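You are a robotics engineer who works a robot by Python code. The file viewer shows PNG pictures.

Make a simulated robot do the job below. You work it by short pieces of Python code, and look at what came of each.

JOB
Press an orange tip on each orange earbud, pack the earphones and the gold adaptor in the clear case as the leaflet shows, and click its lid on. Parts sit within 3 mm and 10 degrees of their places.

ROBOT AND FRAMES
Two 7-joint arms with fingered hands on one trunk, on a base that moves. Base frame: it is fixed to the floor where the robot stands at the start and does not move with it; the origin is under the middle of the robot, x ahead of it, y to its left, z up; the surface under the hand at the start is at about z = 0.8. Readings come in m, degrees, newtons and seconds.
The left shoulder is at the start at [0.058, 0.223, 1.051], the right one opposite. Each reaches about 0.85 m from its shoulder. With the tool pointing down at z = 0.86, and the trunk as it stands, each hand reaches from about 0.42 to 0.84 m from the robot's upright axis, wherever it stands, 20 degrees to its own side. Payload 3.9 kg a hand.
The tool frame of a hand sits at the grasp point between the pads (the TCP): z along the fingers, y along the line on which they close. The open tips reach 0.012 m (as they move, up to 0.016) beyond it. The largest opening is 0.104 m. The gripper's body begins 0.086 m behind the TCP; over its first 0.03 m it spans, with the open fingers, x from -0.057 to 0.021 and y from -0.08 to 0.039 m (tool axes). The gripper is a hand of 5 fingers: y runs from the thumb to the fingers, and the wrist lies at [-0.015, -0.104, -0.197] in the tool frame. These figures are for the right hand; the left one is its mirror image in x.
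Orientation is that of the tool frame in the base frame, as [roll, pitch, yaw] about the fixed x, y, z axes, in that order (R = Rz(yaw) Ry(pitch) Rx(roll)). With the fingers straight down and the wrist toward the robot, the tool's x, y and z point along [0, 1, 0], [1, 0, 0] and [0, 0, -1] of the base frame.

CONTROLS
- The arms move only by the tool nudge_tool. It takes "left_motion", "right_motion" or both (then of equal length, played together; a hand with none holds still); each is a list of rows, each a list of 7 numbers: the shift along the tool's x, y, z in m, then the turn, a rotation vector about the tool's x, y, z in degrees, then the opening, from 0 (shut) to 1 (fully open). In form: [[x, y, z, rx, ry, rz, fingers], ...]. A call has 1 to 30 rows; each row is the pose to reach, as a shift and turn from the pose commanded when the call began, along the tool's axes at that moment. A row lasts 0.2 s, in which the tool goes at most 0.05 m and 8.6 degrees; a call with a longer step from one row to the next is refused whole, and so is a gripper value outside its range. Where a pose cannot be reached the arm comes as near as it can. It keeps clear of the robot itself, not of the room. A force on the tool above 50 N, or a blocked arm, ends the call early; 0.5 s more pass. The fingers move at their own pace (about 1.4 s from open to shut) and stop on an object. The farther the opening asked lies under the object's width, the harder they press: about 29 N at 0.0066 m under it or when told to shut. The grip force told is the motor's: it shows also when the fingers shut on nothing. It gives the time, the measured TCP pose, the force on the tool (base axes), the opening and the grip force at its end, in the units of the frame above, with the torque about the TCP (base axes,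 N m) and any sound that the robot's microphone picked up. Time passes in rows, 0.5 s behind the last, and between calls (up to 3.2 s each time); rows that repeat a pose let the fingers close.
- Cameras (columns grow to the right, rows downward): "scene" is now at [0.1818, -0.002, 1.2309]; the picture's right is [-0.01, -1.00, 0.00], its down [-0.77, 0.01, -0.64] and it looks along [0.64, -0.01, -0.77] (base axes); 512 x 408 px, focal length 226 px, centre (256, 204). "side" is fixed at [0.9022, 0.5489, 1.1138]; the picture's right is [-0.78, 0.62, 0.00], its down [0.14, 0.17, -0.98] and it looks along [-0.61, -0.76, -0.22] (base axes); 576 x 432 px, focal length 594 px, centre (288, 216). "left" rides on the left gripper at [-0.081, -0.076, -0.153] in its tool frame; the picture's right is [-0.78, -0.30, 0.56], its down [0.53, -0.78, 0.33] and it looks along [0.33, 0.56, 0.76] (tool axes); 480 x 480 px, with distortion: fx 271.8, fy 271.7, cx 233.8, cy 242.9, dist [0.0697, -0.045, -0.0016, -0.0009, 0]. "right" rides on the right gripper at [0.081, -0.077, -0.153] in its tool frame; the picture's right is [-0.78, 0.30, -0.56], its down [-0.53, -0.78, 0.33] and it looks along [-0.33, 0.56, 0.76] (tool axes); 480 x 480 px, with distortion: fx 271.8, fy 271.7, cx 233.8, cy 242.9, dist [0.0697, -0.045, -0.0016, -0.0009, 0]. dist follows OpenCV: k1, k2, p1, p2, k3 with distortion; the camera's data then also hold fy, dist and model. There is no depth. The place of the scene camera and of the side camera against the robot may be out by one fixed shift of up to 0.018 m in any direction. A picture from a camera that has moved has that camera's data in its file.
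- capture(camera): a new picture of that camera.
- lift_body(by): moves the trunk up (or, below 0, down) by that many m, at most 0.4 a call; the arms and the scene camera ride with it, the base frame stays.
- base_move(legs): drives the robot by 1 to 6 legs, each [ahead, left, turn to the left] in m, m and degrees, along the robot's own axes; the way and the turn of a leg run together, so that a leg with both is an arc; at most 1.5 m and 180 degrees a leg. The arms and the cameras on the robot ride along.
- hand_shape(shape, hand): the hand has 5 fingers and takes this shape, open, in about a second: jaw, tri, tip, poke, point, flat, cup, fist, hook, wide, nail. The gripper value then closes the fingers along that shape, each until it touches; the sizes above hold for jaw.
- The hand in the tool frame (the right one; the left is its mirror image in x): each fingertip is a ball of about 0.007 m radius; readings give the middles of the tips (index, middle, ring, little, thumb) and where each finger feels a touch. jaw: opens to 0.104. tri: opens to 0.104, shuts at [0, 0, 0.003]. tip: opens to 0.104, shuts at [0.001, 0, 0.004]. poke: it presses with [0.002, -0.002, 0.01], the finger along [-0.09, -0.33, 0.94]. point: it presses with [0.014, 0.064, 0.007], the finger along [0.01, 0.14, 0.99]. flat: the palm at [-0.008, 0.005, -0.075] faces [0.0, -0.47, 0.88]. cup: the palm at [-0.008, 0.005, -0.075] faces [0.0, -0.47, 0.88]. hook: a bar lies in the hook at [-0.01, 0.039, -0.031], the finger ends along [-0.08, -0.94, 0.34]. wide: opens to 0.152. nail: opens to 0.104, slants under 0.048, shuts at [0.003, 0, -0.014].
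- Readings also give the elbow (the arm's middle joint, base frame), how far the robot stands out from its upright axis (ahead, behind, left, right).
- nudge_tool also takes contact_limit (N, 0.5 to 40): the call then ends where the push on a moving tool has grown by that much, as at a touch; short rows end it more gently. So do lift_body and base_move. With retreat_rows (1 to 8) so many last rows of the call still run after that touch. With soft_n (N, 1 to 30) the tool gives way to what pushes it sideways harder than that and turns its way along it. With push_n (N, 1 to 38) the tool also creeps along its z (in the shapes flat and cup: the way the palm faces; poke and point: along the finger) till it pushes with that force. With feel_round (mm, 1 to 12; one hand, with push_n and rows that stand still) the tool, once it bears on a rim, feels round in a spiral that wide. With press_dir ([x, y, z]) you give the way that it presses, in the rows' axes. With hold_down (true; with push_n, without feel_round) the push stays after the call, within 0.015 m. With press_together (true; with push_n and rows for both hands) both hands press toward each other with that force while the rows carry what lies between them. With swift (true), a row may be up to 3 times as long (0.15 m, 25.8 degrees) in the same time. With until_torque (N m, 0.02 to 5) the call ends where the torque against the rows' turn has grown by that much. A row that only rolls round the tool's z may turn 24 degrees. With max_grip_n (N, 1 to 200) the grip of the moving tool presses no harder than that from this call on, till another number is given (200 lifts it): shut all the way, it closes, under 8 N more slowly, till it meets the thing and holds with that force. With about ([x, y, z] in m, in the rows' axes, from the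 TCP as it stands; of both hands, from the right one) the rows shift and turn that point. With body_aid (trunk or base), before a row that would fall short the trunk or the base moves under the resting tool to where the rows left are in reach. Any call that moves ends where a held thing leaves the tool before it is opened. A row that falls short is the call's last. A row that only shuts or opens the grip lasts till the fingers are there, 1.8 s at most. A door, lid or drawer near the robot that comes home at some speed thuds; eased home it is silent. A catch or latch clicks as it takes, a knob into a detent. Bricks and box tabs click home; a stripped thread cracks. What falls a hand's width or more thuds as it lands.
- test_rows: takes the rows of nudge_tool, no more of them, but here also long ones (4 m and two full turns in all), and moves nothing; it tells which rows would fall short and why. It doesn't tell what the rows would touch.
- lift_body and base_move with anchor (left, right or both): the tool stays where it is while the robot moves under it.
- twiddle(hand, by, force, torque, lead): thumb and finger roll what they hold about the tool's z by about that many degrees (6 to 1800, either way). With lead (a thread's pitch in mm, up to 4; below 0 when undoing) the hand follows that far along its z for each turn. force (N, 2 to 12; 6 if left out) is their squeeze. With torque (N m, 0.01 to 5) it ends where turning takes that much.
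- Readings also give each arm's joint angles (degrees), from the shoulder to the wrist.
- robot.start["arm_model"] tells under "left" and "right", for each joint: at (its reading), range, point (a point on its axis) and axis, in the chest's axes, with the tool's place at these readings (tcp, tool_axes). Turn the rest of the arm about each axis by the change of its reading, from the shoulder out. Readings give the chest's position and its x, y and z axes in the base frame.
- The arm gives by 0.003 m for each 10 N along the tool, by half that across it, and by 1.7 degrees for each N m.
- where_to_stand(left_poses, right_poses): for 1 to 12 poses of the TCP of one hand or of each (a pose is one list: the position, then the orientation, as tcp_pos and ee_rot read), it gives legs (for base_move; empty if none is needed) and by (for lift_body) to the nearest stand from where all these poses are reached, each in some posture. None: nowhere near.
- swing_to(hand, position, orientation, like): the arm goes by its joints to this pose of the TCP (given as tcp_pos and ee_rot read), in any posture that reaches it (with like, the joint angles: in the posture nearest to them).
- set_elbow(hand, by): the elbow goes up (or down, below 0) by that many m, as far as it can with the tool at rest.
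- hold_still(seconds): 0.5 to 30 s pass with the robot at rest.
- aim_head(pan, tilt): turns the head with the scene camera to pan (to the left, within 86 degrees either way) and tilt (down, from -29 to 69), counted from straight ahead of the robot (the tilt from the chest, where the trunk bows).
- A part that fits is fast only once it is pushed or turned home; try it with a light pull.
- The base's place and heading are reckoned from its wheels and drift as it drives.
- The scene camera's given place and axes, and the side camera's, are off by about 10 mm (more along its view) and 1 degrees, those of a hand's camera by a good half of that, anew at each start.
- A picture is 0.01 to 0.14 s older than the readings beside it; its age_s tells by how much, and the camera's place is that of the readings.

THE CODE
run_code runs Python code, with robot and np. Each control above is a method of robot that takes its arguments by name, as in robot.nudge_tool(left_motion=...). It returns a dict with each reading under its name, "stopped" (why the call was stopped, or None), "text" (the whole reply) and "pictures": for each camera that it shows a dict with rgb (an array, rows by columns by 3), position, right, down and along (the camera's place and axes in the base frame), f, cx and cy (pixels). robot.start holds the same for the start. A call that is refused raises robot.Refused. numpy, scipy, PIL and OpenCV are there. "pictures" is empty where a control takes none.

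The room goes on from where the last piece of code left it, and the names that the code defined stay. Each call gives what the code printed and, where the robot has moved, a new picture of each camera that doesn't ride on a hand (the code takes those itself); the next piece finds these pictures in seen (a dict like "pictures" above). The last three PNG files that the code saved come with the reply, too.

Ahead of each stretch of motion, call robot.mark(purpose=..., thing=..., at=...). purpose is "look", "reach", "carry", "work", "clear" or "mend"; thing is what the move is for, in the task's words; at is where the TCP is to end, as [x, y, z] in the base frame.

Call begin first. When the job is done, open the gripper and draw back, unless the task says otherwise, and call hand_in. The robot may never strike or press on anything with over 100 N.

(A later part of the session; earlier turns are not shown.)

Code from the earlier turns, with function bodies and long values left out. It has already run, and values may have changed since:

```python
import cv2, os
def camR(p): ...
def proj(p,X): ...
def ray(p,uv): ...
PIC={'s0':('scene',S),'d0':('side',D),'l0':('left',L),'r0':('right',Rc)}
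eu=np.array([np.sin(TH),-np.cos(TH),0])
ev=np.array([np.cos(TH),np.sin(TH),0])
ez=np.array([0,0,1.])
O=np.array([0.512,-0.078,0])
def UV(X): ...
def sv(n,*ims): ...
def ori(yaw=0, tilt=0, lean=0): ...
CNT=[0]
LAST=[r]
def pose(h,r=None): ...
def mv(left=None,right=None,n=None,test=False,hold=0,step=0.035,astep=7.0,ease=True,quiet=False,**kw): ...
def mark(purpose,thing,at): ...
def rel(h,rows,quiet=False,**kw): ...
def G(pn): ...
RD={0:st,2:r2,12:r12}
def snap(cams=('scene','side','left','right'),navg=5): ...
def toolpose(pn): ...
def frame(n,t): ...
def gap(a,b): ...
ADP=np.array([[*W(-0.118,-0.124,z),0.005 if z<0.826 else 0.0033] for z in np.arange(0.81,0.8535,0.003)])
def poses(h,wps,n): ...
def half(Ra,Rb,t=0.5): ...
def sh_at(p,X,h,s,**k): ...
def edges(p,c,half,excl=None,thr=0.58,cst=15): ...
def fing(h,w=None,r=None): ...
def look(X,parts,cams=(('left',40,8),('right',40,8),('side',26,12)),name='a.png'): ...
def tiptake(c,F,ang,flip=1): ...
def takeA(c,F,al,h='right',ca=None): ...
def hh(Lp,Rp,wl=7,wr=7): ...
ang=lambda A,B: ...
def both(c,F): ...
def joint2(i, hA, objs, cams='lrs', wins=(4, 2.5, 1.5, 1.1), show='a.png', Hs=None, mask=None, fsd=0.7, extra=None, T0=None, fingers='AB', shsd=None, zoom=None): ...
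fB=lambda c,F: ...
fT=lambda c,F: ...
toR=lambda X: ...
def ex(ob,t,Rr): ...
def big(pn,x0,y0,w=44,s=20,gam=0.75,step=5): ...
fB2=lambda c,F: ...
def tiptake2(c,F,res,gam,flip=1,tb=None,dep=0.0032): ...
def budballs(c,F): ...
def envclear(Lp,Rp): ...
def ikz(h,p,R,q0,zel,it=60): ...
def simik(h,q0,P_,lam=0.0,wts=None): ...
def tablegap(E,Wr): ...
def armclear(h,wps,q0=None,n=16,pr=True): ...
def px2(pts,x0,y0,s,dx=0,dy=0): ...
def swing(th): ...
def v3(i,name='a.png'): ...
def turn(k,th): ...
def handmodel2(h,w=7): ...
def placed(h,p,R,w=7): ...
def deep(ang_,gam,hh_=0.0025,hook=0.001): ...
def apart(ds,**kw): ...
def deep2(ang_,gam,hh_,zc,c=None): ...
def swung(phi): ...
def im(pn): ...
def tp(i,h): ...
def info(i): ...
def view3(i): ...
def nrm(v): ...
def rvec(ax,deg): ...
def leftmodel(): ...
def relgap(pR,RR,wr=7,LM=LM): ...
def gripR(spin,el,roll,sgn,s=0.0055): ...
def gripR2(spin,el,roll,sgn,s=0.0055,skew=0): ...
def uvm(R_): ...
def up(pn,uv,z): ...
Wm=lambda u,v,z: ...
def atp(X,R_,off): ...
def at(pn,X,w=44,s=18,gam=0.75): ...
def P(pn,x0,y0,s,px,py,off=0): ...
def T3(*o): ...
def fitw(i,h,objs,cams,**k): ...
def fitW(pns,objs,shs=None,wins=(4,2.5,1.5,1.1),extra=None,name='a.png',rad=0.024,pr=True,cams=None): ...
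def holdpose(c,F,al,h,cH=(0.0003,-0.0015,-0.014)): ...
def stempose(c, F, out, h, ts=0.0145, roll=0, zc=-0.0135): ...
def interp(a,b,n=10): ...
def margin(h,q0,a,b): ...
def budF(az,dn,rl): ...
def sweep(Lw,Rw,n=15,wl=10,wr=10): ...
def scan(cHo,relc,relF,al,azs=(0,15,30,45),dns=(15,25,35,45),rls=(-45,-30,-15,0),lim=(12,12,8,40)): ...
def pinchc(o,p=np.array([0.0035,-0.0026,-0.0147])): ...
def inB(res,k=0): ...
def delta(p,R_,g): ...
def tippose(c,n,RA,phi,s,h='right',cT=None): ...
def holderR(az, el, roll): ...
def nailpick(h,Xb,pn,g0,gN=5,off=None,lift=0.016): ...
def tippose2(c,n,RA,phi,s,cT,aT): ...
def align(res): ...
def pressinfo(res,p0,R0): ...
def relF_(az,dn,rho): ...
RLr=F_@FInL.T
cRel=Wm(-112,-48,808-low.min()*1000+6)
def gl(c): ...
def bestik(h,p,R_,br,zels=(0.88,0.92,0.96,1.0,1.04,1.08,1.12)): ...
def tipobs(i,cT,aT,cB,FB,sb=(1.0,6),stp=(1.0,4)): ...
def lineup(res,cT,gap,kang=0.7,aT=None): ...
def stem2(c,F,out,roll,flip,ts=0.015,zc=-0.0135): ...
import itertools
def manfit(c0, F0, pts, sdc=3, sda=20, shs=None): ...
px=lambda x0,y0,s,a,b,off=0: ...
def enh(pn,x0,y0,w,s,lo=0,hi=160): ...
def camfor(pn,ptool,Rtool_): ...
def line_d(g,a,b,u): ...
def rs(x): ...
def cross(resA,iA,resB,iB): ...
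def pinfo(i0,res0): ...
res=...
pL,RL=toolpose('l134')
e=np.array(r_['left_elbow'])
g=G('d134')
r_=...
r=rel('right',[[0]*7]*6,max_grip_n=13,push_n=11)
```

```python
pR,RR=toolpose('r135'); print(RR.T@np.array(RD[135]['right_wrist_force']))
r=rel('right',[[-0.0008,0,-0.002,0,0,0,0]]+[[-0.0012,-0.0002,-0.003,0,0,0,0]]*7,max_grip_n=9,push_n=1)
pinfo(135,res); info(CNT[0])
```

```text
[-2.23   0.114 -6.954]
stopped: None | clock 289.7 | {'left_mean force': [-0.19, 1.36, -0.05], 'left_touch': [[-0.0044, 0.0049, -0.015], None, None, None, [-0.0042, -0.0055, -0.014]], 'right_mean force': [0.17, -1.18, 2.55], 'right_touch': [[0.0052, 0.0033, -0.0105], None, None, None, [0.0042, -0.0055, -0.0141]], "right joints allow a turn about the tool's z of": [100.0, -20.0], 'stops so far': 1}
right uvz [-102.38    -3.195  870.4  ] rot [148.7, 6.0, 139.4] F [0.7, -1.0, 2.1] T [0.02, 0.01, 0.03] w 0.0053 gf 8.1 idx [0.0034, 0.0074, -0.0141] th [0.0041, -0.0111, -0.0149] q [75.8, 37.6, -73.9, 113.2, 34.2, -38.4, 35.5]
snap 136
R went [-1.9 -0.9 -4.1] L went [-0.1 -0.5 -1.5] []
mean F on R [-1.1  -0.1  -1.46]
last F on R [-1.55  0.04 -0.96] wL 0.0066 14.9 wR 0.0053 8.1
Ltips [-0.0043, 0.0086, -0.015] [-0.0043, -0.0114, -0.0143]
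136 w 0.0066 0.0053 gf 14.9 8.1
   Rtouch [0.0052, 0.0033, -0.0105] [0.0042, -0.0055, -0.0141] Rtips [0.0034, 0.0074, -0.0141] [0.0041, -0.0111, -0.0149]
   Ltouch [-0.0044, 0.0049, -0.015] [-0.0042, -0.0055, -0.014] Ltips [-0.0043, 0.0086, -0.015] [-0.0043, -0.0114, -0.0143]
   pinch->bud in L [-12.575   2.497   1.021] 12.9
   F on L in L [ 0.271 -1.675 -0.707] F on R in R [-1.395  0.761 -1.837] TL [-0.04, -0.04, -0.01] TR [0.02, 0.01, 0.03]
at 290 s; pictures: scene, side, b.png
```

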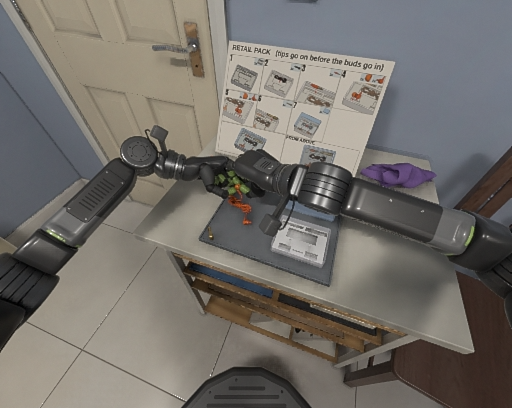

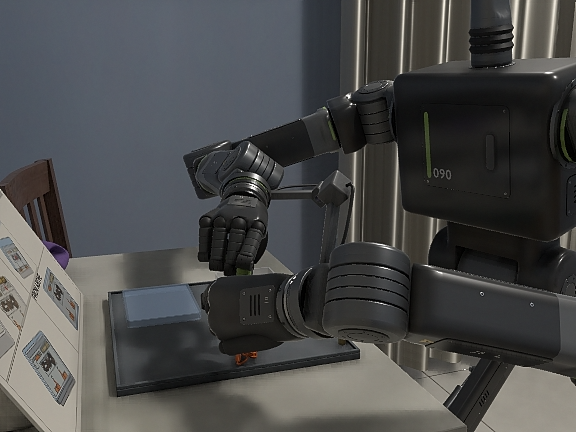

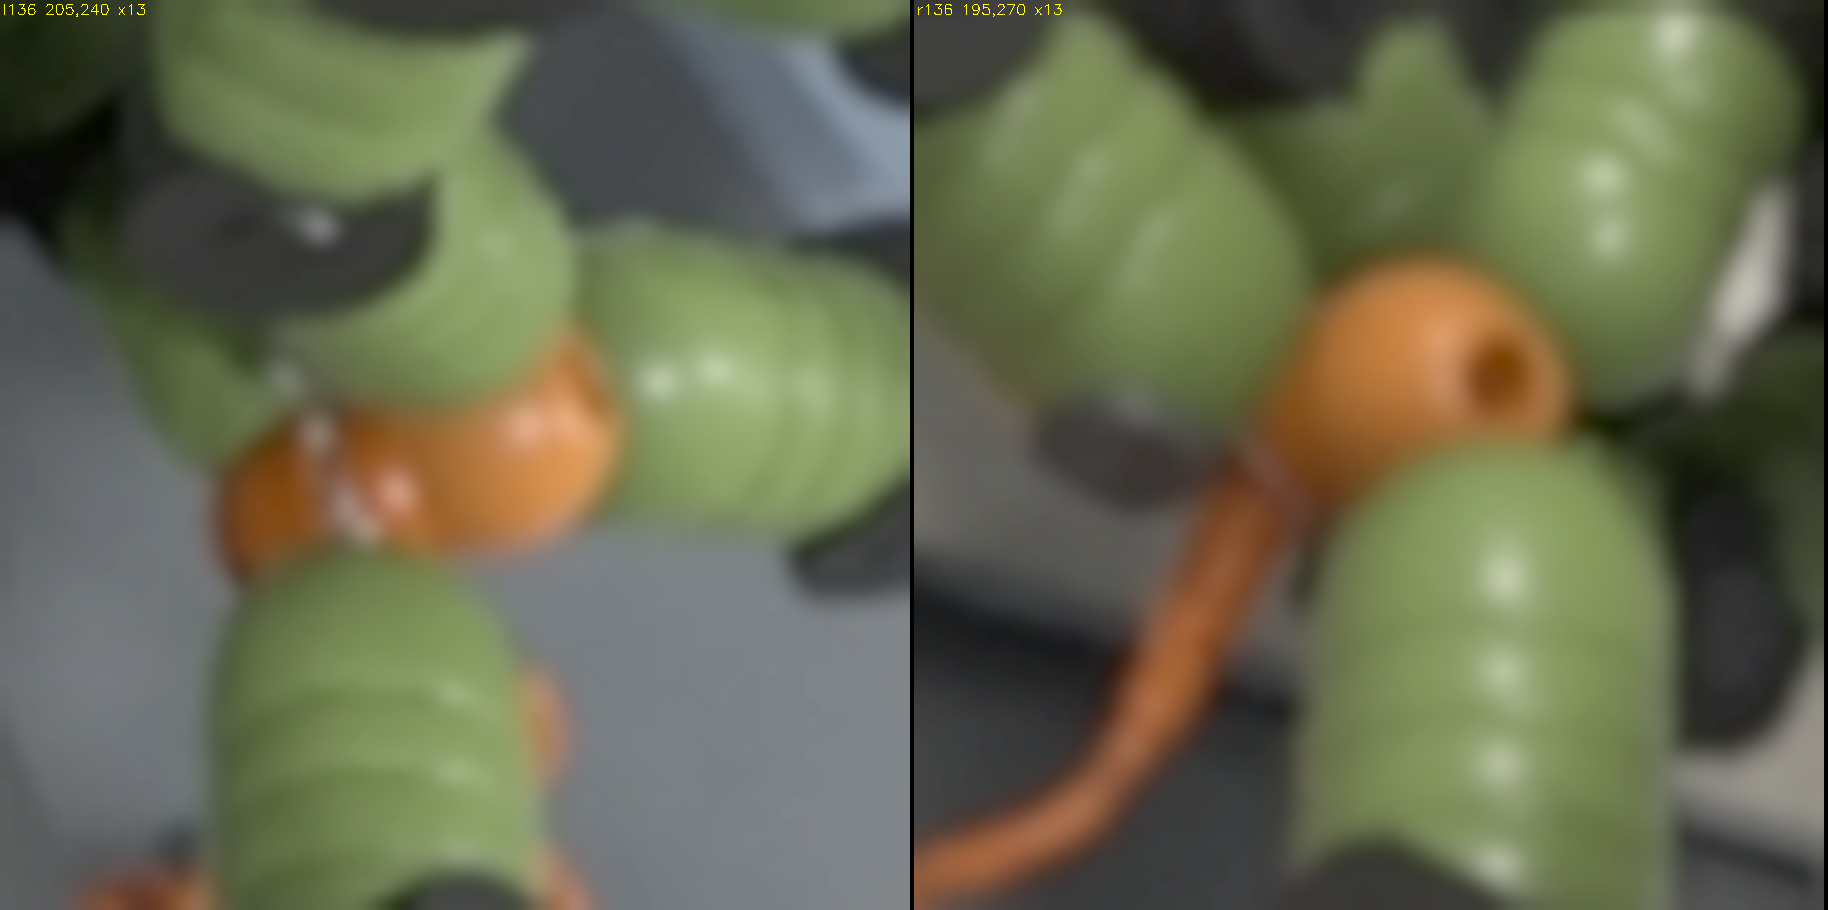

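```python
r=rel('left',[[0]*7],max_grip_n=7)
r=rel('right',[[-0.0006,0,-0.0005,0,0,0,0.06],[-0.0006,0,-0.0005,0,0,0,0.11],[-0.0006,0,-0.0005,0,0,0,0.17]])
pinfo(136,res); info(CNT[0])
```

```text
stopped: None | clock 290.4 | {'left_mean force': [-0.52, 1.16, 0.19], 'left_touch': [[-0.0034, 0.0048, -0.0138], None, None, None, [-0.0033, -0.0062, -0.0139]], 'right_mean force': [0.55, -1.58, 1.04], 'right_touch': [[0.0058, 0.0033, -0.0104], None, None, None, [0.0047, -0.0064, -0.0127]], "left joints allow a turn about the tool's z of": [70.0, -130.0], 'stops so far': 1}
left uvz [-94.791 -14.225 858.5  ] rot [179.7, 61.1, 53.2] F [-0.7, 1.0, 0.1] T [-0.07, -0.02, 0.02] w 0.0064 gf 8.1 idx [-0.0043, 0.0086, -0.015] th [-0.0039, -0.0112, -0.0151] q [60.2, 28.4, -43.6, 80.3, 106.3, -64.2, 12.0]
stopped: None | clock 291.9 | {'left_mean force': [-0.02, 0.1, 0.26], 'left_touch': [[-0.0038, 0.0044, -0.0139], None, None, None, [-0.0042, -0.0055, -0.014]], 'right_mean force': [-0.03, -0.16, 0.1], "right joints allow a turn about the tool's z of": [100.0, -20.0], 'stops so far': 1}
right uvz [-101.338   -3.122  870.2  ] rot [148.7, 6.0, 139.4] F [0.3, 0.1, 0.1] T [0.01, 0.0, 0.0] w 0.0184 gf 0.0 idx [0.0034, 0.0158, -0.0142] th [0.0032, -0.0167, -0.0153] q [75.8, 37.7, -73.8, 113.4, 34.2, -38.6, 35.6]
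snap 137
R went [-0.4 -1.3 -1. ] L went [-0.2  0.2 -0.1] []
mean F on R [-0.07 -0.13  0.02]
last F on R [-0.04  0.53 -0.26] wL 0.0066 7.2 wR 0.0184 0.0
Ltips [-0.0041, 0.0092, -0.0142] [-0.0039, -0.0112, -0.0151]
137 w 0.0066 0.0184 gf 7.2 0.0
   Rtouch None None Rtips [0.0034, 0.0158, -0.0142] [0.0032, -0.0167, -0.0153]
   Ltouch [-0.0038, 0.0044, -0.0139] [-0.0042, -0.0055, -0.014] Ltips [-0.0041, 0.0092, -0.0142] [-0.0039, -0.0112, -0.0151]
   F on L in L [0.603 0.157 0.77 ] F on R in R [-0.172  0.275  0.07 ] TL [-0.02, -0.02, 0.0] TR [0.01, 0.0, 0.0]
at 292 s; pictures: scene, side, b.png
```

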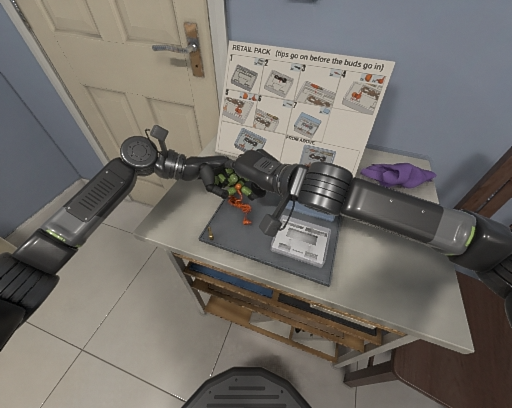

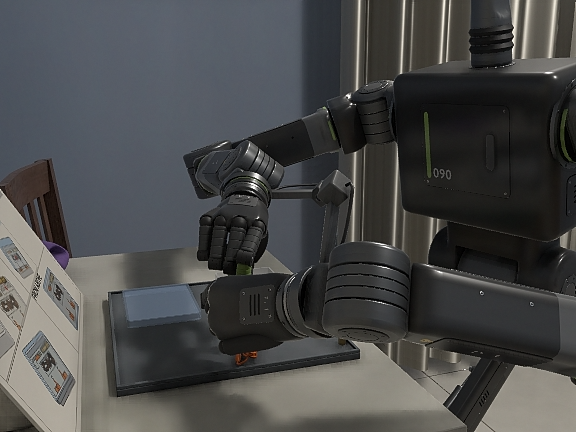

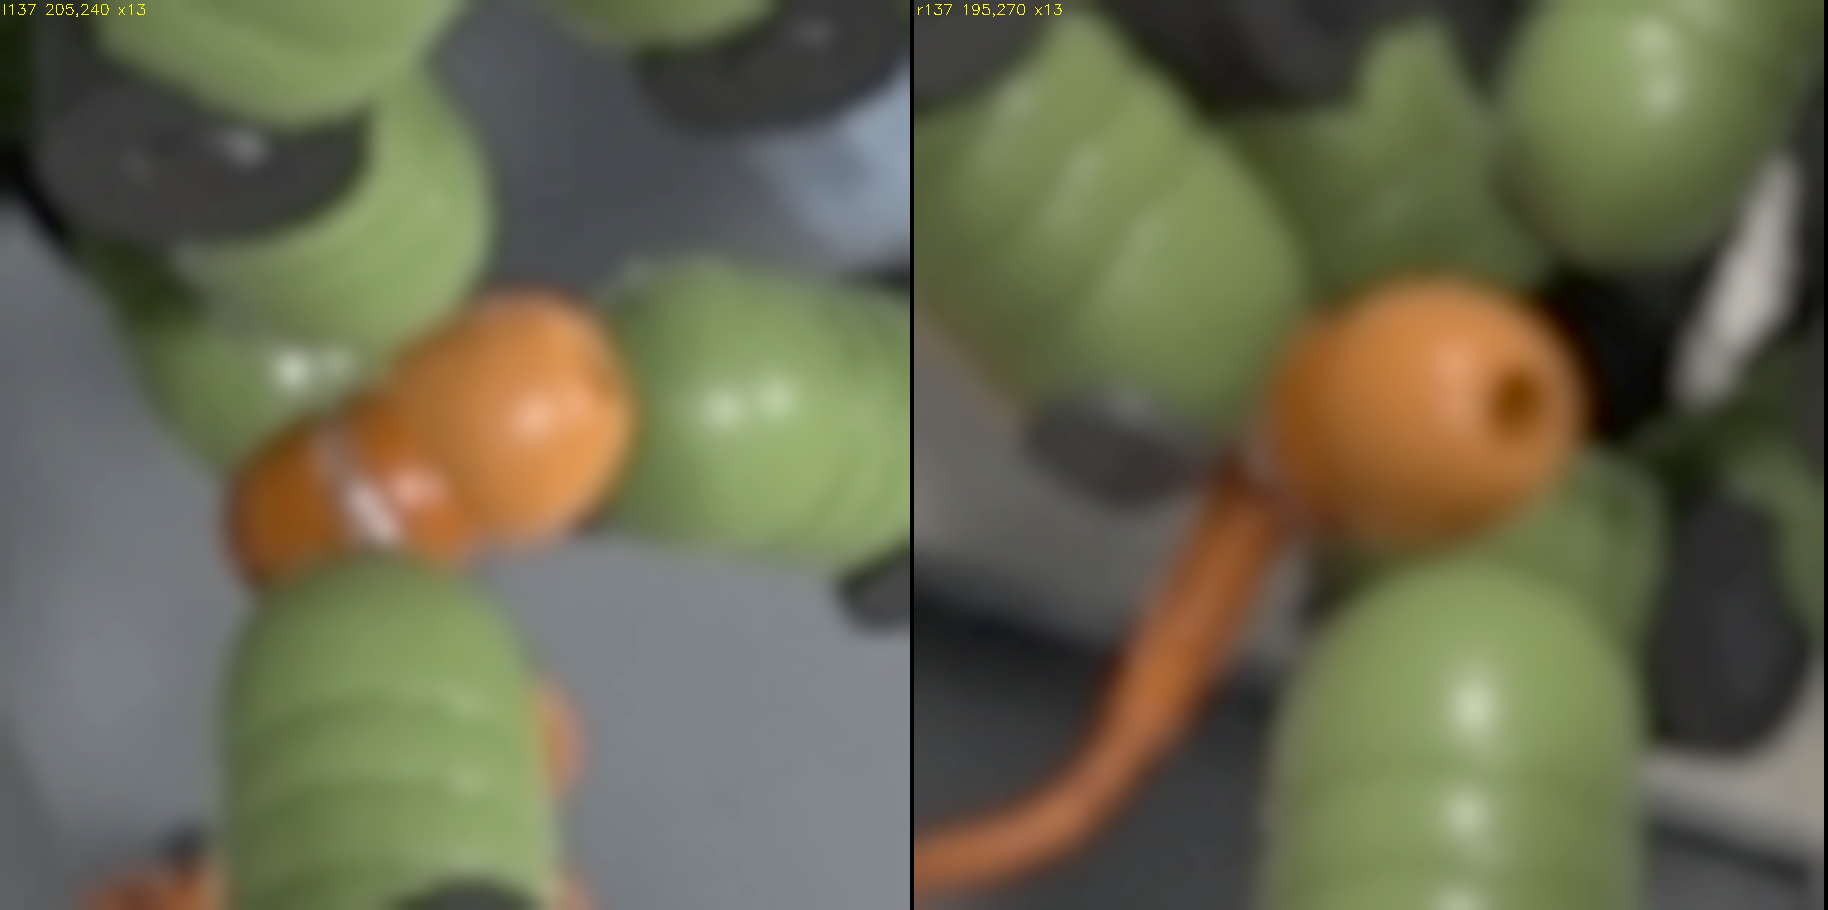

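```python
def fBT(c,F): return list(fB2(c,F))+list(fT(c+0.0085*F[:,0],F))
cg=np.array([-0.003,-0.001,-0.0135]); Fg=frame(nrm(np.array([-0.99,-0.05,0.05])),np.array([0.05,-0.15,0.98]))
res=joint2(137,'left',[[fB2,cg,Fg,1,6],[fT,cg+0.0085*Fg[:,0],Fg,1.2,6]],cams='lr',wins=(3,2,1.4,1.0))
align(res)
cInL,FInL=[x for x in res['ob'][0] if not callable(x)][:2]
print(uvm(RLr),UV(cRel)*1000)
RLr=relF_(12,42,62)@FInL.T; print(uvm(relF_(12,42,62)),uvm(RLr),ang(pose('left')[1],RLr))
ob=fitW(['r137','l137'],[(fB2,Wm(-64.7,-50,814.3),frame(0.96*eu+0.26*ev-0.1*ez,-0.27*eu+0.96*ev-0.06*ez),3,10)],shs=[2,2],name='b.png',wins=(7,4,2.5,1.5,1.1))
```

```text
dt [ 1.57 -0.38  0.39] A fingers [[-4.7, 9.4, -14.0], [-4.5, -11.8, -15.0]] B fingers [[2.8, 15.4, -13.9], [3.2, -16.9, -15.8]] shifts [-0.3 -0.1 -0.1 -0.1]
  in left [ -1.8  -2.3 -13.3] [-0.987  0.075  0.143] [ 0.12 -0.21  0.97] | in right [10.6 -1.1  1.6] [-0.206 -0.104 -0.973] [ 0.21 -0.98  0.06]
  in left [-12.8  -0.6 -11.9] [-0.999  0.05  -0.02 ] [-0.03 -0.15  0.99] | in right [ 7.5 -2.  -9.2] [-0.181  0.058 -0.982] [ 0.13 -0.99 -0.08]
nozzle end depth in tip 2.9 lateral [ 0.78 -0.73 -0.19] angle [-9.1  1.5  1.8]
[[-0.09 -0.99 -0.14]
 [-0.72  0.17 -0.67]
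 [ 0.69  0.04 -0.72]] [-112.     -48.     843.486]
[[ 0.12  0.93  0.35]
 [ 0.73  0.15 -0.67]
 [-0.68  0.34 -0.66]] [[-0.1  -0.86 -0.49]
 [-0.8   0.37 -0.48]
 [ 0.59  0.35 -0.73]] 82.32588699859495
  fit [-63.1 -56.6 813.7] [[0.95, 0.31, 0.06], [-0.32, 0.94, 0.12]]
  shifts [-1.6 -0.4  1.7 -2.8]
at 292 s; pictures: a.png, b.png
```

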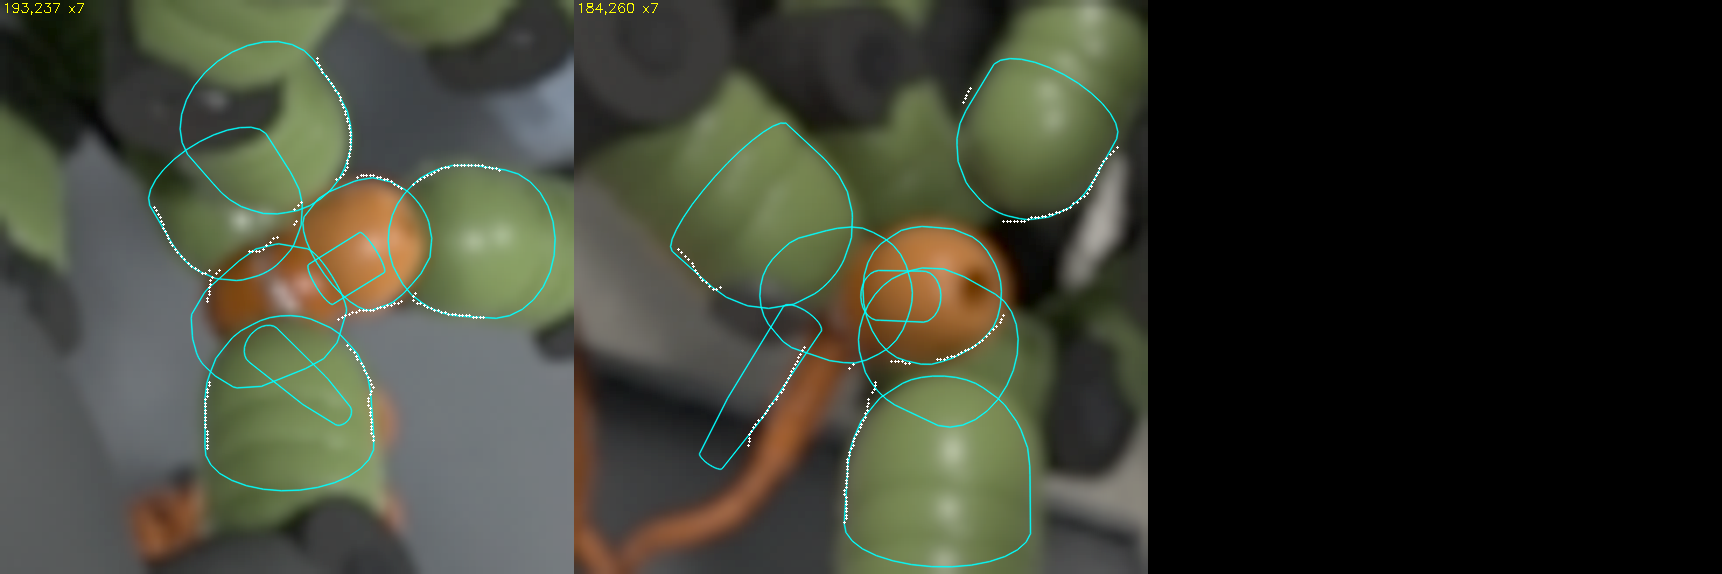

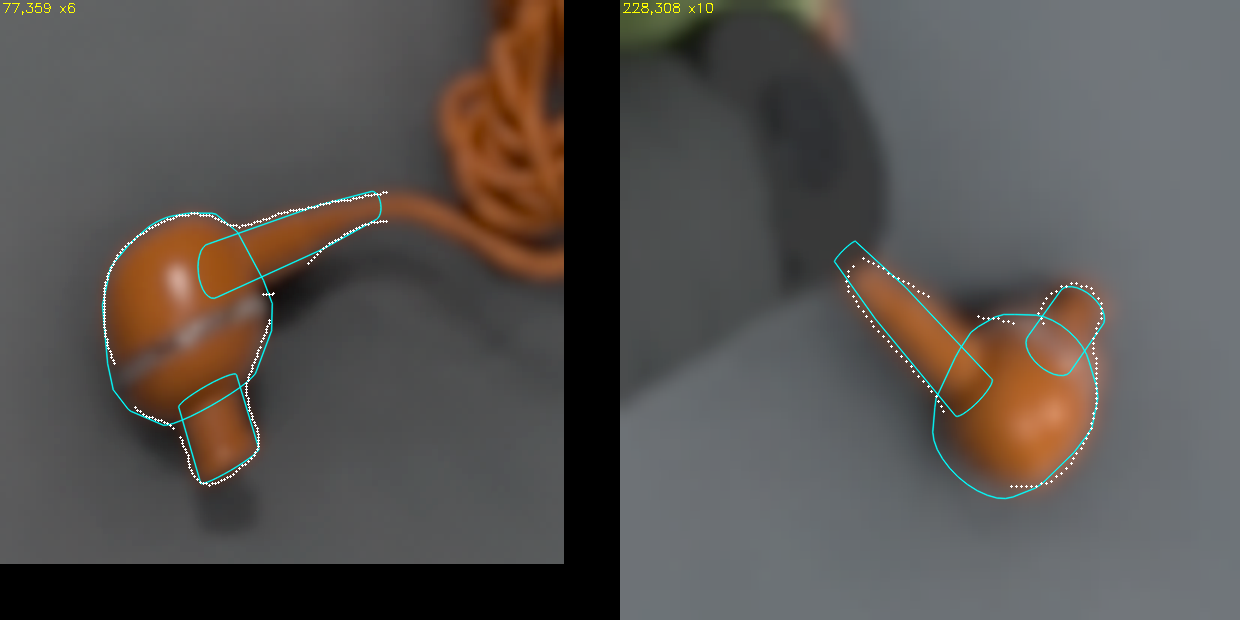

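```python
cInL=np.array([-0.003,-0.001,-0.0135]); FInL=frame(nrm(np.array([-0.995,0.0,0.03])),np.array([0.03,-0.15,0.99]))
cRb,FRb=ob[0]
def topview(pn,z,u0=-150,u1=130,v0=-135,v1=130,s=4,gam=0.7):
    uu,vv=np.meshgrid(np.arange(u0,u1,1/s),np.arange(v1,v0,-1/s))
    X=O+uu.reshape(-1,1)/1000*eu+vv.reshape(-1,1)/1000*ev; X[:,2]=z/1000
    g=G(pn); q=proj(g,X).reshape(*uu.shape,2).astype(np.float32)
    front=((X-g['position'])@np.array(g['along'])>0.02).reshape(uu.shape)
    Y=(X-g['position'])@camR(g); ok=(np.hypot(Y[:,0],Y[:,1])/np.maximum(Y[:,2],1e-6)<1.45).reshape(uu.shape)
    im_=cv2.remap(PIC[pn][1]['rgb'],q[...,0],q[...,1],cv2.INTER_CUBIC); im_[~(front&ok)]=0
    im_=(np.clip(im_/255*1.15,0,1)**gam*255).astype(np.uint8)
    for u in range(int(np.ceil(u0/10))*10,int(u1),10):
        x=int((u-u0)*s); cv2.line(im_,(x,0),(x,6 if u%20 else 12),(255,255,0),1)
        if u%20==0: cv2.putText(im_,str(u),(x-12,26),0,0.4,(255,255,0),1)
    for v in range(int(np.ceil(v0/10))*10,int(v1),10):
        y=int((v1-v)*s); cv2.line(im_,(0,y),(6 if v%20 else 12,y),(255,255,0),1)
        if v%20==0: cv2.putText(im_,str(v),(14,y+4),0,0.4,(255,255,0),1)
    for u in range(int(np.ceil(u0/10))*10,int(u1),10):
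        for v in range(int(np.ceil(v0/10))*10,int(v1),10): cv2.circle(im_,(int((u-u0)*s),int((v1-v)*s)),1,(0,255,255),-1)
    cv2.putText(im_,'%s z%g'%(pn,z),(im_.shape[1]-130,im_.shape[0]-8),0,0.5,(255,255,0),1)
    return im_
sv('a.png',topview('r137',816,-150,-30,-80,40,7),topview('s137',816,-150,-30,-80,40,7))
```

```text
at 292 s; pictures: a.png
```

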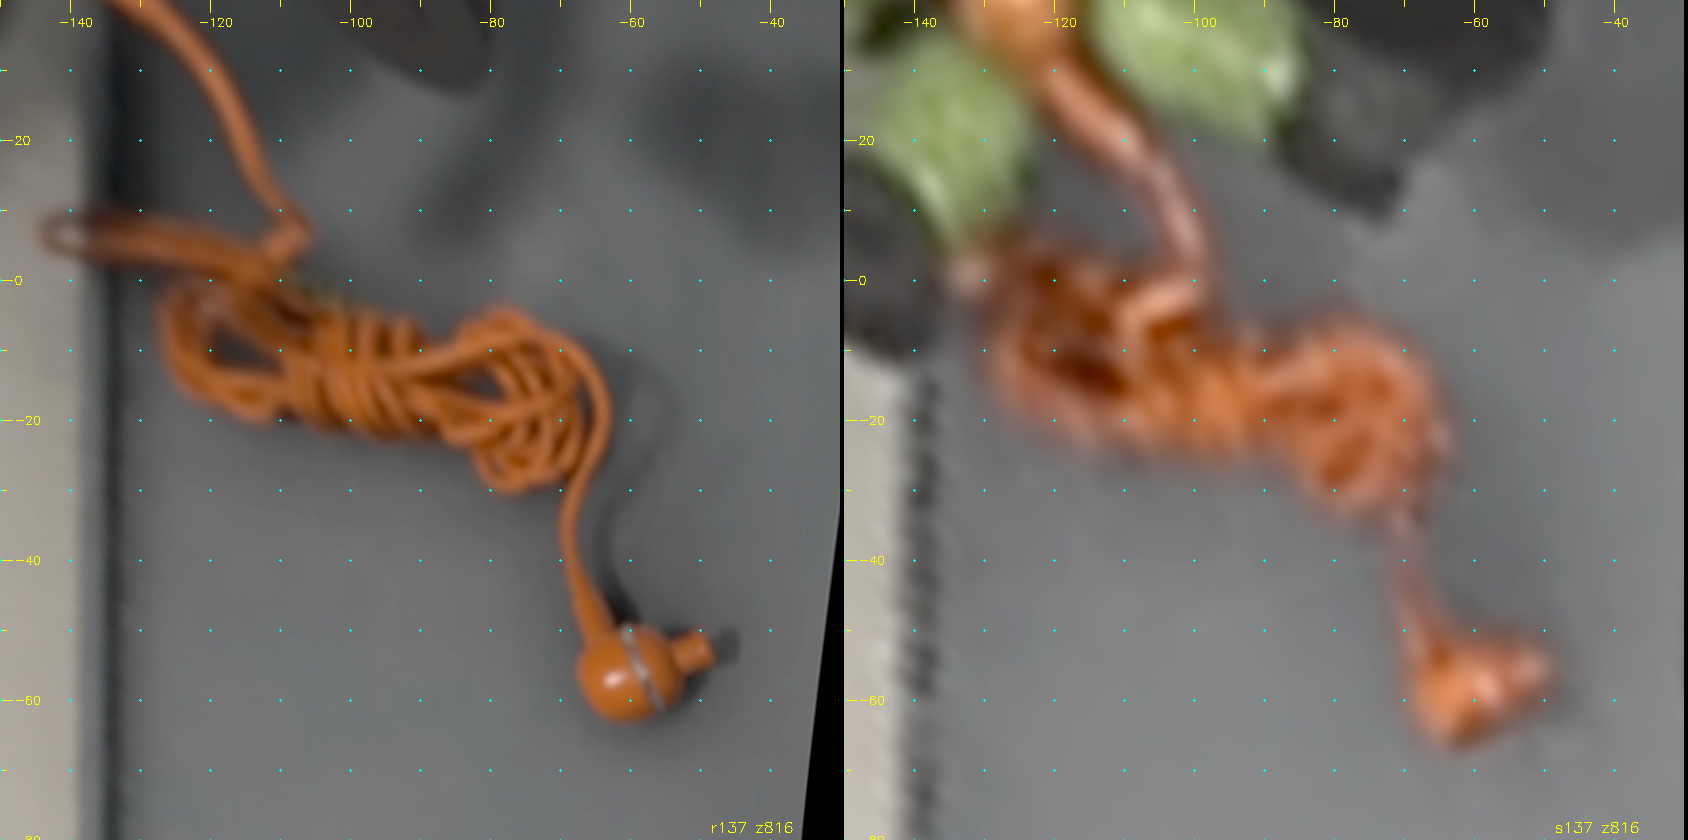

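```python
q0L=np.array(LAST[0]['left_joint angles']); aL_=pose('left'); far=(Wm(100,60,950),ori(60))
outs=[]
for az,dn,rho in itertools.product((12,25,38),(35,45,55,65),(50,62,75,88)):
    F_=relF_(az,dn,rho); RLn=F_@FInL.T; c=Wm(-121,-43,840); pLn=c-RLn@cInL
    M=np.vstack(list(placed('left',pLn,RLn,16).values())); low=((M[:,2]-M[:,3]).min()-0.8115)*1000
    zc=840-low+6; zc=max(zc,808+18.5*np.sin(np.radians(dn))+8); pLn=pLn+(zc-840)/1000*ez
    ad=min(gap(v,ADP) for v in placed('left',pLn,RLn,16).values())
    m=margin('left',q0L,aL_,(pLn,RLn))
    if m[0]>10 and m[2]>30 and ad>10: outs.append((round(zc),az,dn,rho,round(ang(aL_[1],RLn)),F_[2].round(2).tolist(),np.round(m[:3]).tolist(),round(ad),m[3].round().tolist()))
for x in sorted(outs): print(x)
```

```text
(834, 12, 55, 50, 79, [0.37, -0.82, -0.44], [17.0, 17.0, 73.0], 34, [73.0, 29.0, -65.0, 112.0, 45.0, -98.0, 120.0])
(836, 12, 55, 62, 90, [0.27, -0.82, -0.51], [11.0, 11.0, 75.0], 28, [77.0, 25.0, -67.0, 107.0, 51.0, -104.0, 129.0])
(841, 12, 45, 62, 86, [0.33, -0.71, -0.62], [19.0, 19.0, 73.0], 29, [75.0, 30.0, -64.0, 109.0, 57.0, -96.0, 130.0])
(841, 12, 45, 75, 98, [0.18, -0.71, -0.68], [13.0, 13.0, 74.0], 26, [79.0, 26.0, -65.0, 102.0, 64.0, -102.0, 138.0])
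(841, 25, 45, 62, 97, [0.33, -0.71, -0.62], [12.0, 12.0, 72.0], 20, [74.0, 27.0, -62.0, 110.0, 52.0, -103.0, 143.0])
(842, 12, 45, 50, 75, [0.45, -0.71, -0.54], [26.0, 26.0, 71.0], 35, [71.0, 33.0, -62.0, 113.0, 50.0, -89.0, 121.0])
(842, 25, 45, 50, 87, [0.45, -0.71, -0.54], [17.0, 17.0, 71.0], 24, [70.0, 29.0, -61.0, 115.0, 44.0, -98.0, 135.0])
(849, 12, 35, 75, 95, [0.21, -0.57, -0.79], [22.0, 22.0, 73.0], 29, [78.0, 31.0, -63.0, 103.0, 70.0, -93.0, 137.0])
(849, 25, 35, 75, 105, [0.21, -0.57, -0.79], [18.0, 18.0, 71.0], 19, [75.0, 29.0, -61.0, 106.0, 65.0, -97.0, 152.0])
(850, 12, 35, 62, 83, [0.38, -0.57, -0.72], [28.0, 28.0, 71.0], 31, [73.0, 34.0, -61.0, 109.0, 62.0, -87.0, 129.0])
(850, 12, 35, 88, 107, [0.03, -0.57, -0.82], [17.0, 17.0, 74.0], 28, [81.0, 28.0, -65.0, 96.0, 78.0, -98.0, 144.0])
(850, 25, 35, 62, 94, [0.38, -0.57, -0.72], [22.0, 22.0, 70.0], 20, [71.0, 31.0, -59.0, 112.0, 55.0, -93.0, 144.0])
(850, 25, 35, 88, 117, [0.03, -0.57, -0.82], [13.0, 13.0, 73.0], 16, [79.0, 27.0, -62.0, 99.0, 75.0, -100.0, 159.0])
(850, 38, 35, 62, 105, [0.38, -0.57, -0.72], [13.0, 13.0, 69.0], 14, [69.0, 27.0, -57.0, 114.0, 48.0, -102.0, 157.0])
(851, 12, 35, 50, 72, [0.53, -0.57, -0.63], [30.0, 30.0, 70.0], 36, [69.0, 37.0, -58.0, 114.0, 56.0, -80.0, 121.0])
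(851, 25, 35, 50, 84, [0.53, -0.57, -0.63], [26.0, 26.0, 69.0], 24, [66.0, 33.0, -57.0, 117.0, 46.0, -89.0, 136.0])
(851, 38, 35, 50, 95, [0.53, -0.57, -0.63], [16.0, 16.0, 69.0], 15, [64.0, 28.0, -56.0, 119.0, 38.0, -99.0, 148.0])
at 292 s; pictures: none, as the robot has not moved
```

```python
pR,RR=pose('right'); pL,RL=pose('left')
Fr=relF_(15,45,58); RLr=Fr@FInL.T; cRel=Wm(-121,-44,842); pLr=cRel-RLr@cInL
pS,RS=stempose(cRb,frame(FRb[:,0]*[1,1,0],FRb[:,1]),-12,'right',ts=0.014,zc=-0.0125); print(uvm(RS),UV(pS)*1000,ang(RR,RS))
pW=Wm(-20,-10,915); RW=half(RR,RS,0.5)
Rw=[(pW,RW,0.15)]
Lw=[(Wm(-114,-30,864)-half(RL,RLr,0.55)@cInL,half(RL,RLr,0.55),0),(pLr,RLr,0)]
p1_=pR-0.022*RR[:,2]
LAST_=LAST[0]
armclear('left',Lw); armclear('right',[(p1_,RR,0.17)]+Rw+[(pS+0.03*ez,RS,0.12),(pS,RS,0.1)])
sweep(Lw,[(p1_,RR,0.17)]+Rw,15,7,16)
```

```text
[[ 0.3  -0.9  -0.32]
 [-0.95 -0.31  0.  ]
 [-0.1   0.3  -0.95]] [-71.49  -37.55  804.457] 45.19189084550403
left forearm-table min 67 (row 0) end 131 | margin min 19 end 19 | elbow z end 0.930 [ 73.  30. -62. 111.  53. -96. 130.]
right forearm-table min 93 (row 0) end 146 | margin min 27 end 38 | elbow z end 1.024 [ 94.  33. -93. 106.  76. -45. -17.]
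hands [11, 19, 27, 32, 37, 42, 48, 52, 57, 61, 62, 63, 63, 63, 63] Lindex-Rinail
env [22, 21, 19, 19, 18, 18, 18, 19, 18, 16, 15, 13, 12, 10, 9]
at 292 s; pictures: none, as the robot has not moved
```

```python
mark('clear','second orange tip',p1_)
r=rel('right',[[0,0,-0.009,0,0,0,0.17],[0,0,-0.022,0,0,0,0.17]])
mark('carry','left earbud with its tip',pLr)
r=mv(Lw,Rw,n=16)
snap(); i=CNT[0]; info(i); print([l for l in r['text'].split('\n') if 'heard' in l])
pL,RL=toolpose('l%d'%i); cb=pL+RL@cInL
sv('b.png',at('l%d'%i,cb,90,7),at('r%d'%i,cb,110,6),at('d%d'%i,cb,110,6))
```

```text
stopped: None | clock 292.8 | {'left_touch': [[-0.004, 0.0054, -0.0139], None, None, None, [-0.0041, -0.0061, -0.0142]], "right joints allow a turn about the tool's z of": [90.0, -20.0], 'stops so far': 1}
right uvz [-92.019  -9.115 890.4  ] rot [148.6, 6.0, 139.4] F [0.5, -0.7, -0.5] T [0.02, 0.02, 0.02] w 0.0184 gf 0.0 idx [0.0034, 0.0158, -0.0142] th [0.0032, -0.0167, -0.0153] q [77.5, 39.5, -72.9, 116.3, 36.6, -40.4, 35.7]
stopped: None | clock 296.3 | {'left_touch': [[-0.0033, 0.0041, -0.0155], None, None, None, [-0.0032, -0.0058, -0.0151]], "left joints allow a turn about the tool's z of": [90.0, -60.0], "right joints allow a turn about the tool's z of": [150.0, -180.0], 'stops so far': 1}
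left uvz [-113.785  -42.889  830.1  ] rot [-148.0, 23.1, 151.4] F [0.0, 0.3, 0.0] T [0.02, -0.03, 0.0] w 0.0069 gf 6.4 idx [-0.0036, 0.0093, -0.0143] th [-0.0025, -0.0127, -0.015] q [71.8, 29.7, -60.8, 111.1, 52.1, -96.9, 129.4]
right uvz [-19.8   -10.689 912.3  ] rot [163.3, 14.8, 157.2] F [-0.5, -0.3, 0.2] T [-0.02, 0.02, 0.0] w 0.0172 gf 0.1 idx [0.0034, 0.0158, -0.0142] th [0.0029, -0.0161, -0.0155] q [96.2, 49.4, -82.6, 116.2, 77.6, -41.4, -2.7]
snap 138
138 w 0.0069 0.0172 gf 6.4 0.1
   Rtouch None None Rtips [0.0034, 0.0158, -0.0142] [0.0029, -0.0161, -0.0155]
   Ltouch [-0.0033, 0.0041, -0.0155] [-0.0032, -0.0058, -0.0151] Ltips [-0.0036, 0.0093, -0.0143] [-0.0025, -0.0127, -0.015]
   F on L in L [ 0.132  0.194 -0.187] F on R in R [ 0.282 -0.37  -0.405] TL [0.02, -0.03, 0.0] TR [-0.02, 0.02, 0.0]
[]
at 296 s; pictures: scene, side, b.png
```

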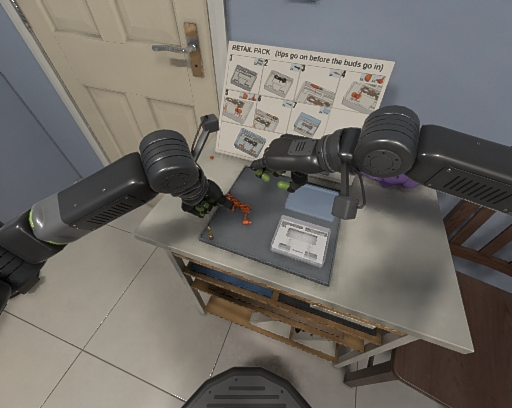

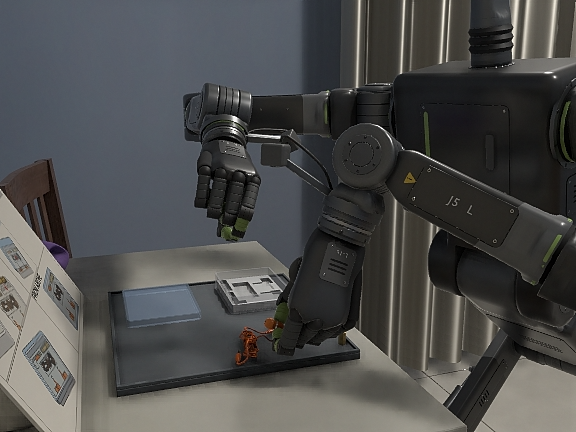

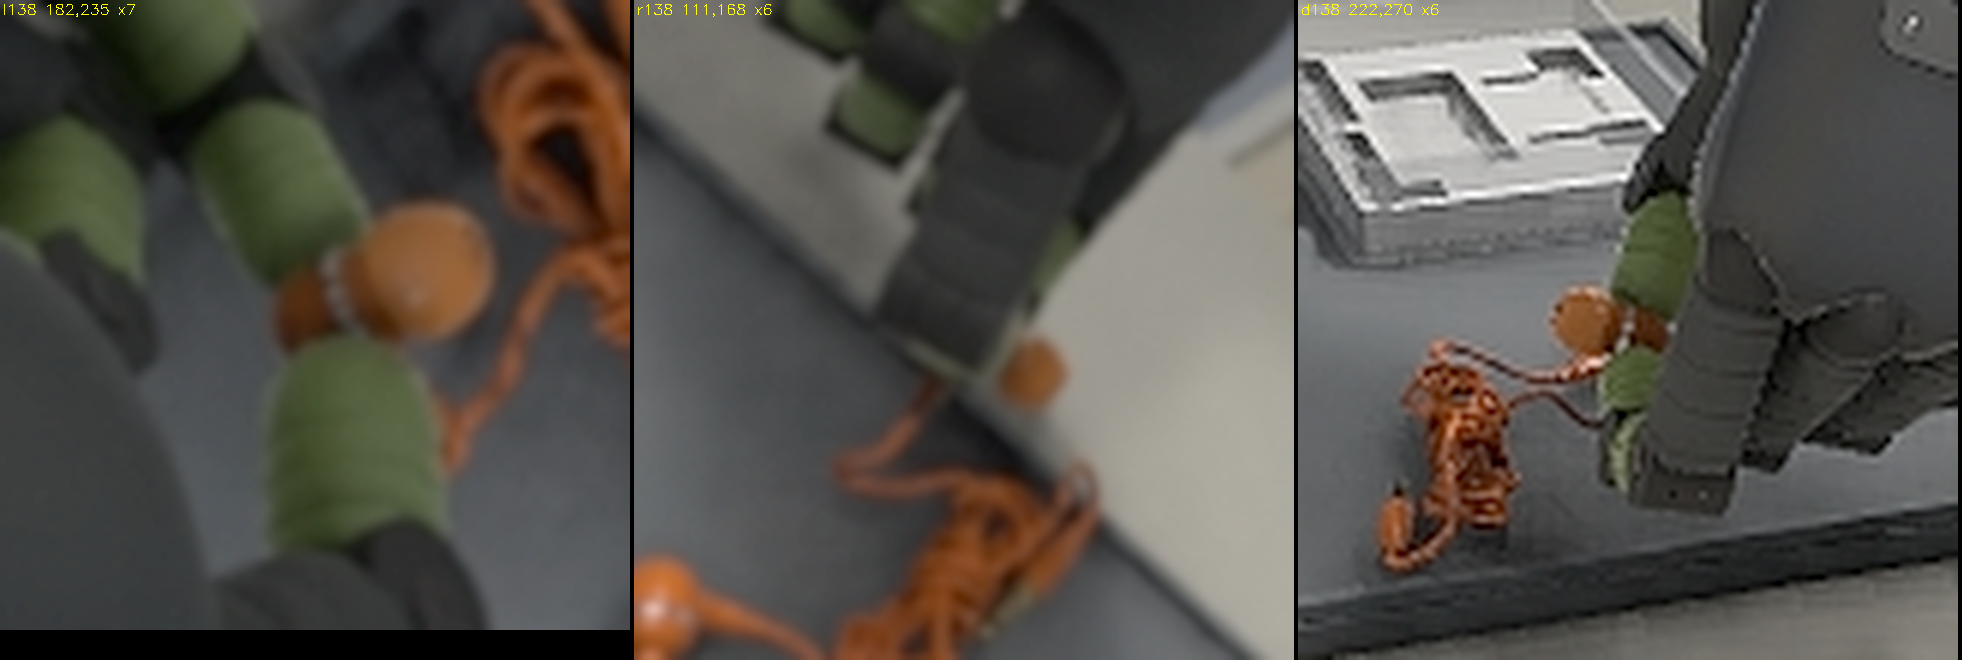

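```python
pL,RL=pose('left'); d=RL.T@(-0.004*ez)
r=rel('left',[[*d,0,0,0,0],[*d,0,0,0,0.1],[*d,0,0,0,0.2]])
snap(); i=CNT[0]; print([l for l in r['text'].split('\n') if 'heard' in l],r.get('left_touch'))
sv('b.png',at('l%d'%i,cb-0.01*ez,110,6),at('r%d'%i,cb-0.01*ez,110,6),at('d%d'%i,cb,110,6))
```

```text
stopped: None | clock 298.0 | {'left_mean force': [0.17, 0.08, -0.11], 'right_mean force': [-0.05, 0.11, -0.12], "left joints allow a turn about the tool's z of": [90.0, -60.0], 'stops so far': 1}
left uvz [-113.199  -43.309  826.1  ] rot [-148.0, 23.1, 151.4] F [0.1, -0.4, 0.3] T [-0.01, 0.03, 0.01] w 0.0207 gf 0.1 idx [-0.002, 0.0178, -0.0142] th [-0.0036, -0.0194, -0.015] q [71.4, 29.7, -61.0, 111.0, 51.7, -96.5, 129.3]
snap 139
[] None
at 299 s; pictures: scene, side, b.png
```

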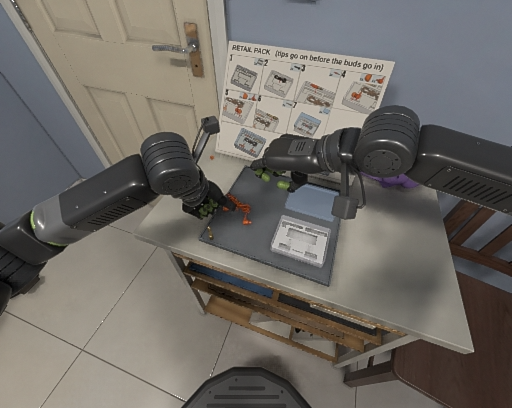

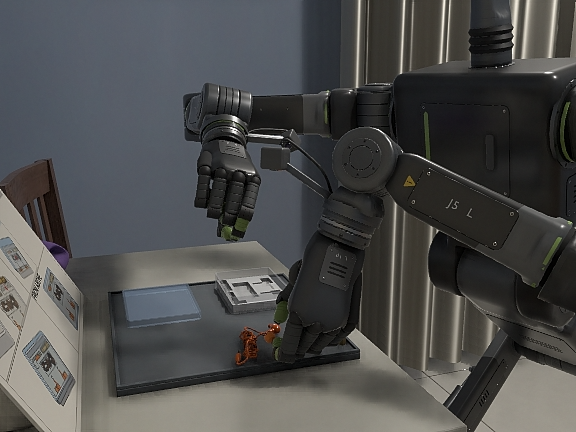

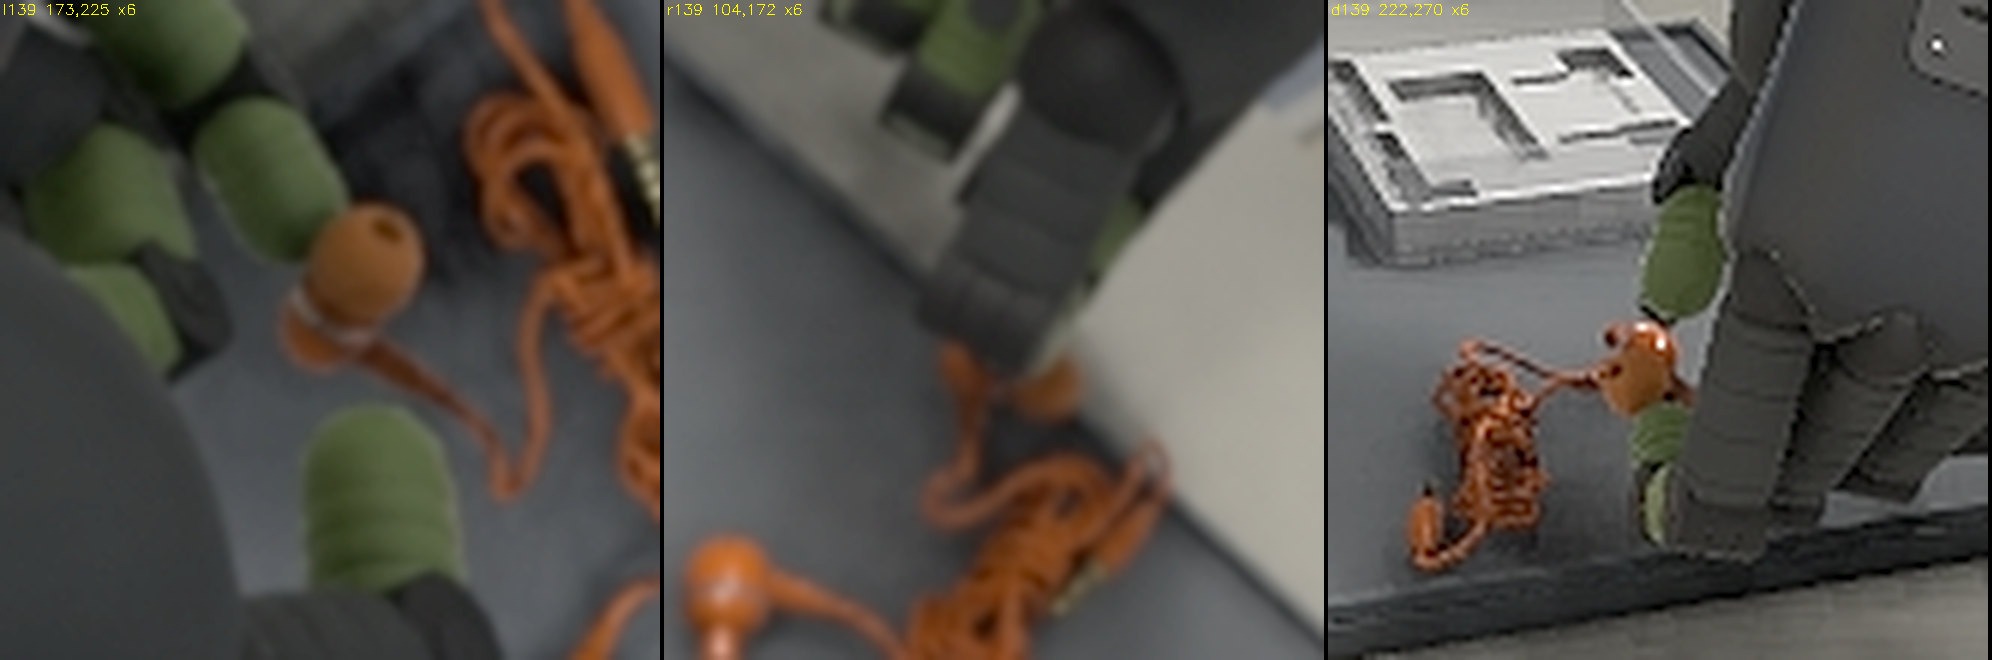

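```python
X1=Wm(-255.5,138.5,805)
ims=[]
for k in range(103,140):
    for c in 'lr':
        pn=c+str(k)
        if pn not in PIC: continue
        g=G(pn); Y=(X1-g['position'])@camR(g)
        if Y[2]<0.05 or np.hypot(Y[0],Y[1])/Y[2]>1.3: continue
        u=proj(g,X1)[0]
        if u.min()>8 and u.max()<472:
            a=PIC[pn][1]['rgb'][int(u[1])-8:int(u[1])+9,int(u[0])-8:int(u[0])+9].astype(int)
            n_=((a[...,0]-a[...,2])>60).sum()
            if n_>25: ims.append((n_,pn)); 
print(sorted(ims)[::-1])
sel=[p for n_,p in sorted(ims)[::-1]][:4]
sv('a.png',*[at(p,X1,26,16) for p in sel],at('s139',X1,16,16))
```

```text
[(np.int64(165), 'l139'), (np.int64(162), 'l138'), (np.int64(120), 'r121'), (np.int64(119), 'r124'), (np.int64(118), 'r123'), (np.int64(117), 'r122'), (np.int64(112), 'r125'), (np.int64(92), 'r119'), (np.int64(90), 'r126'), (np.int64(89), 'r120'), (np.int64(81), 'r107'), (np.int64(80), 'r106'), (np.int64(36), 'r103')]
at 299 s; pictures: a.png
```

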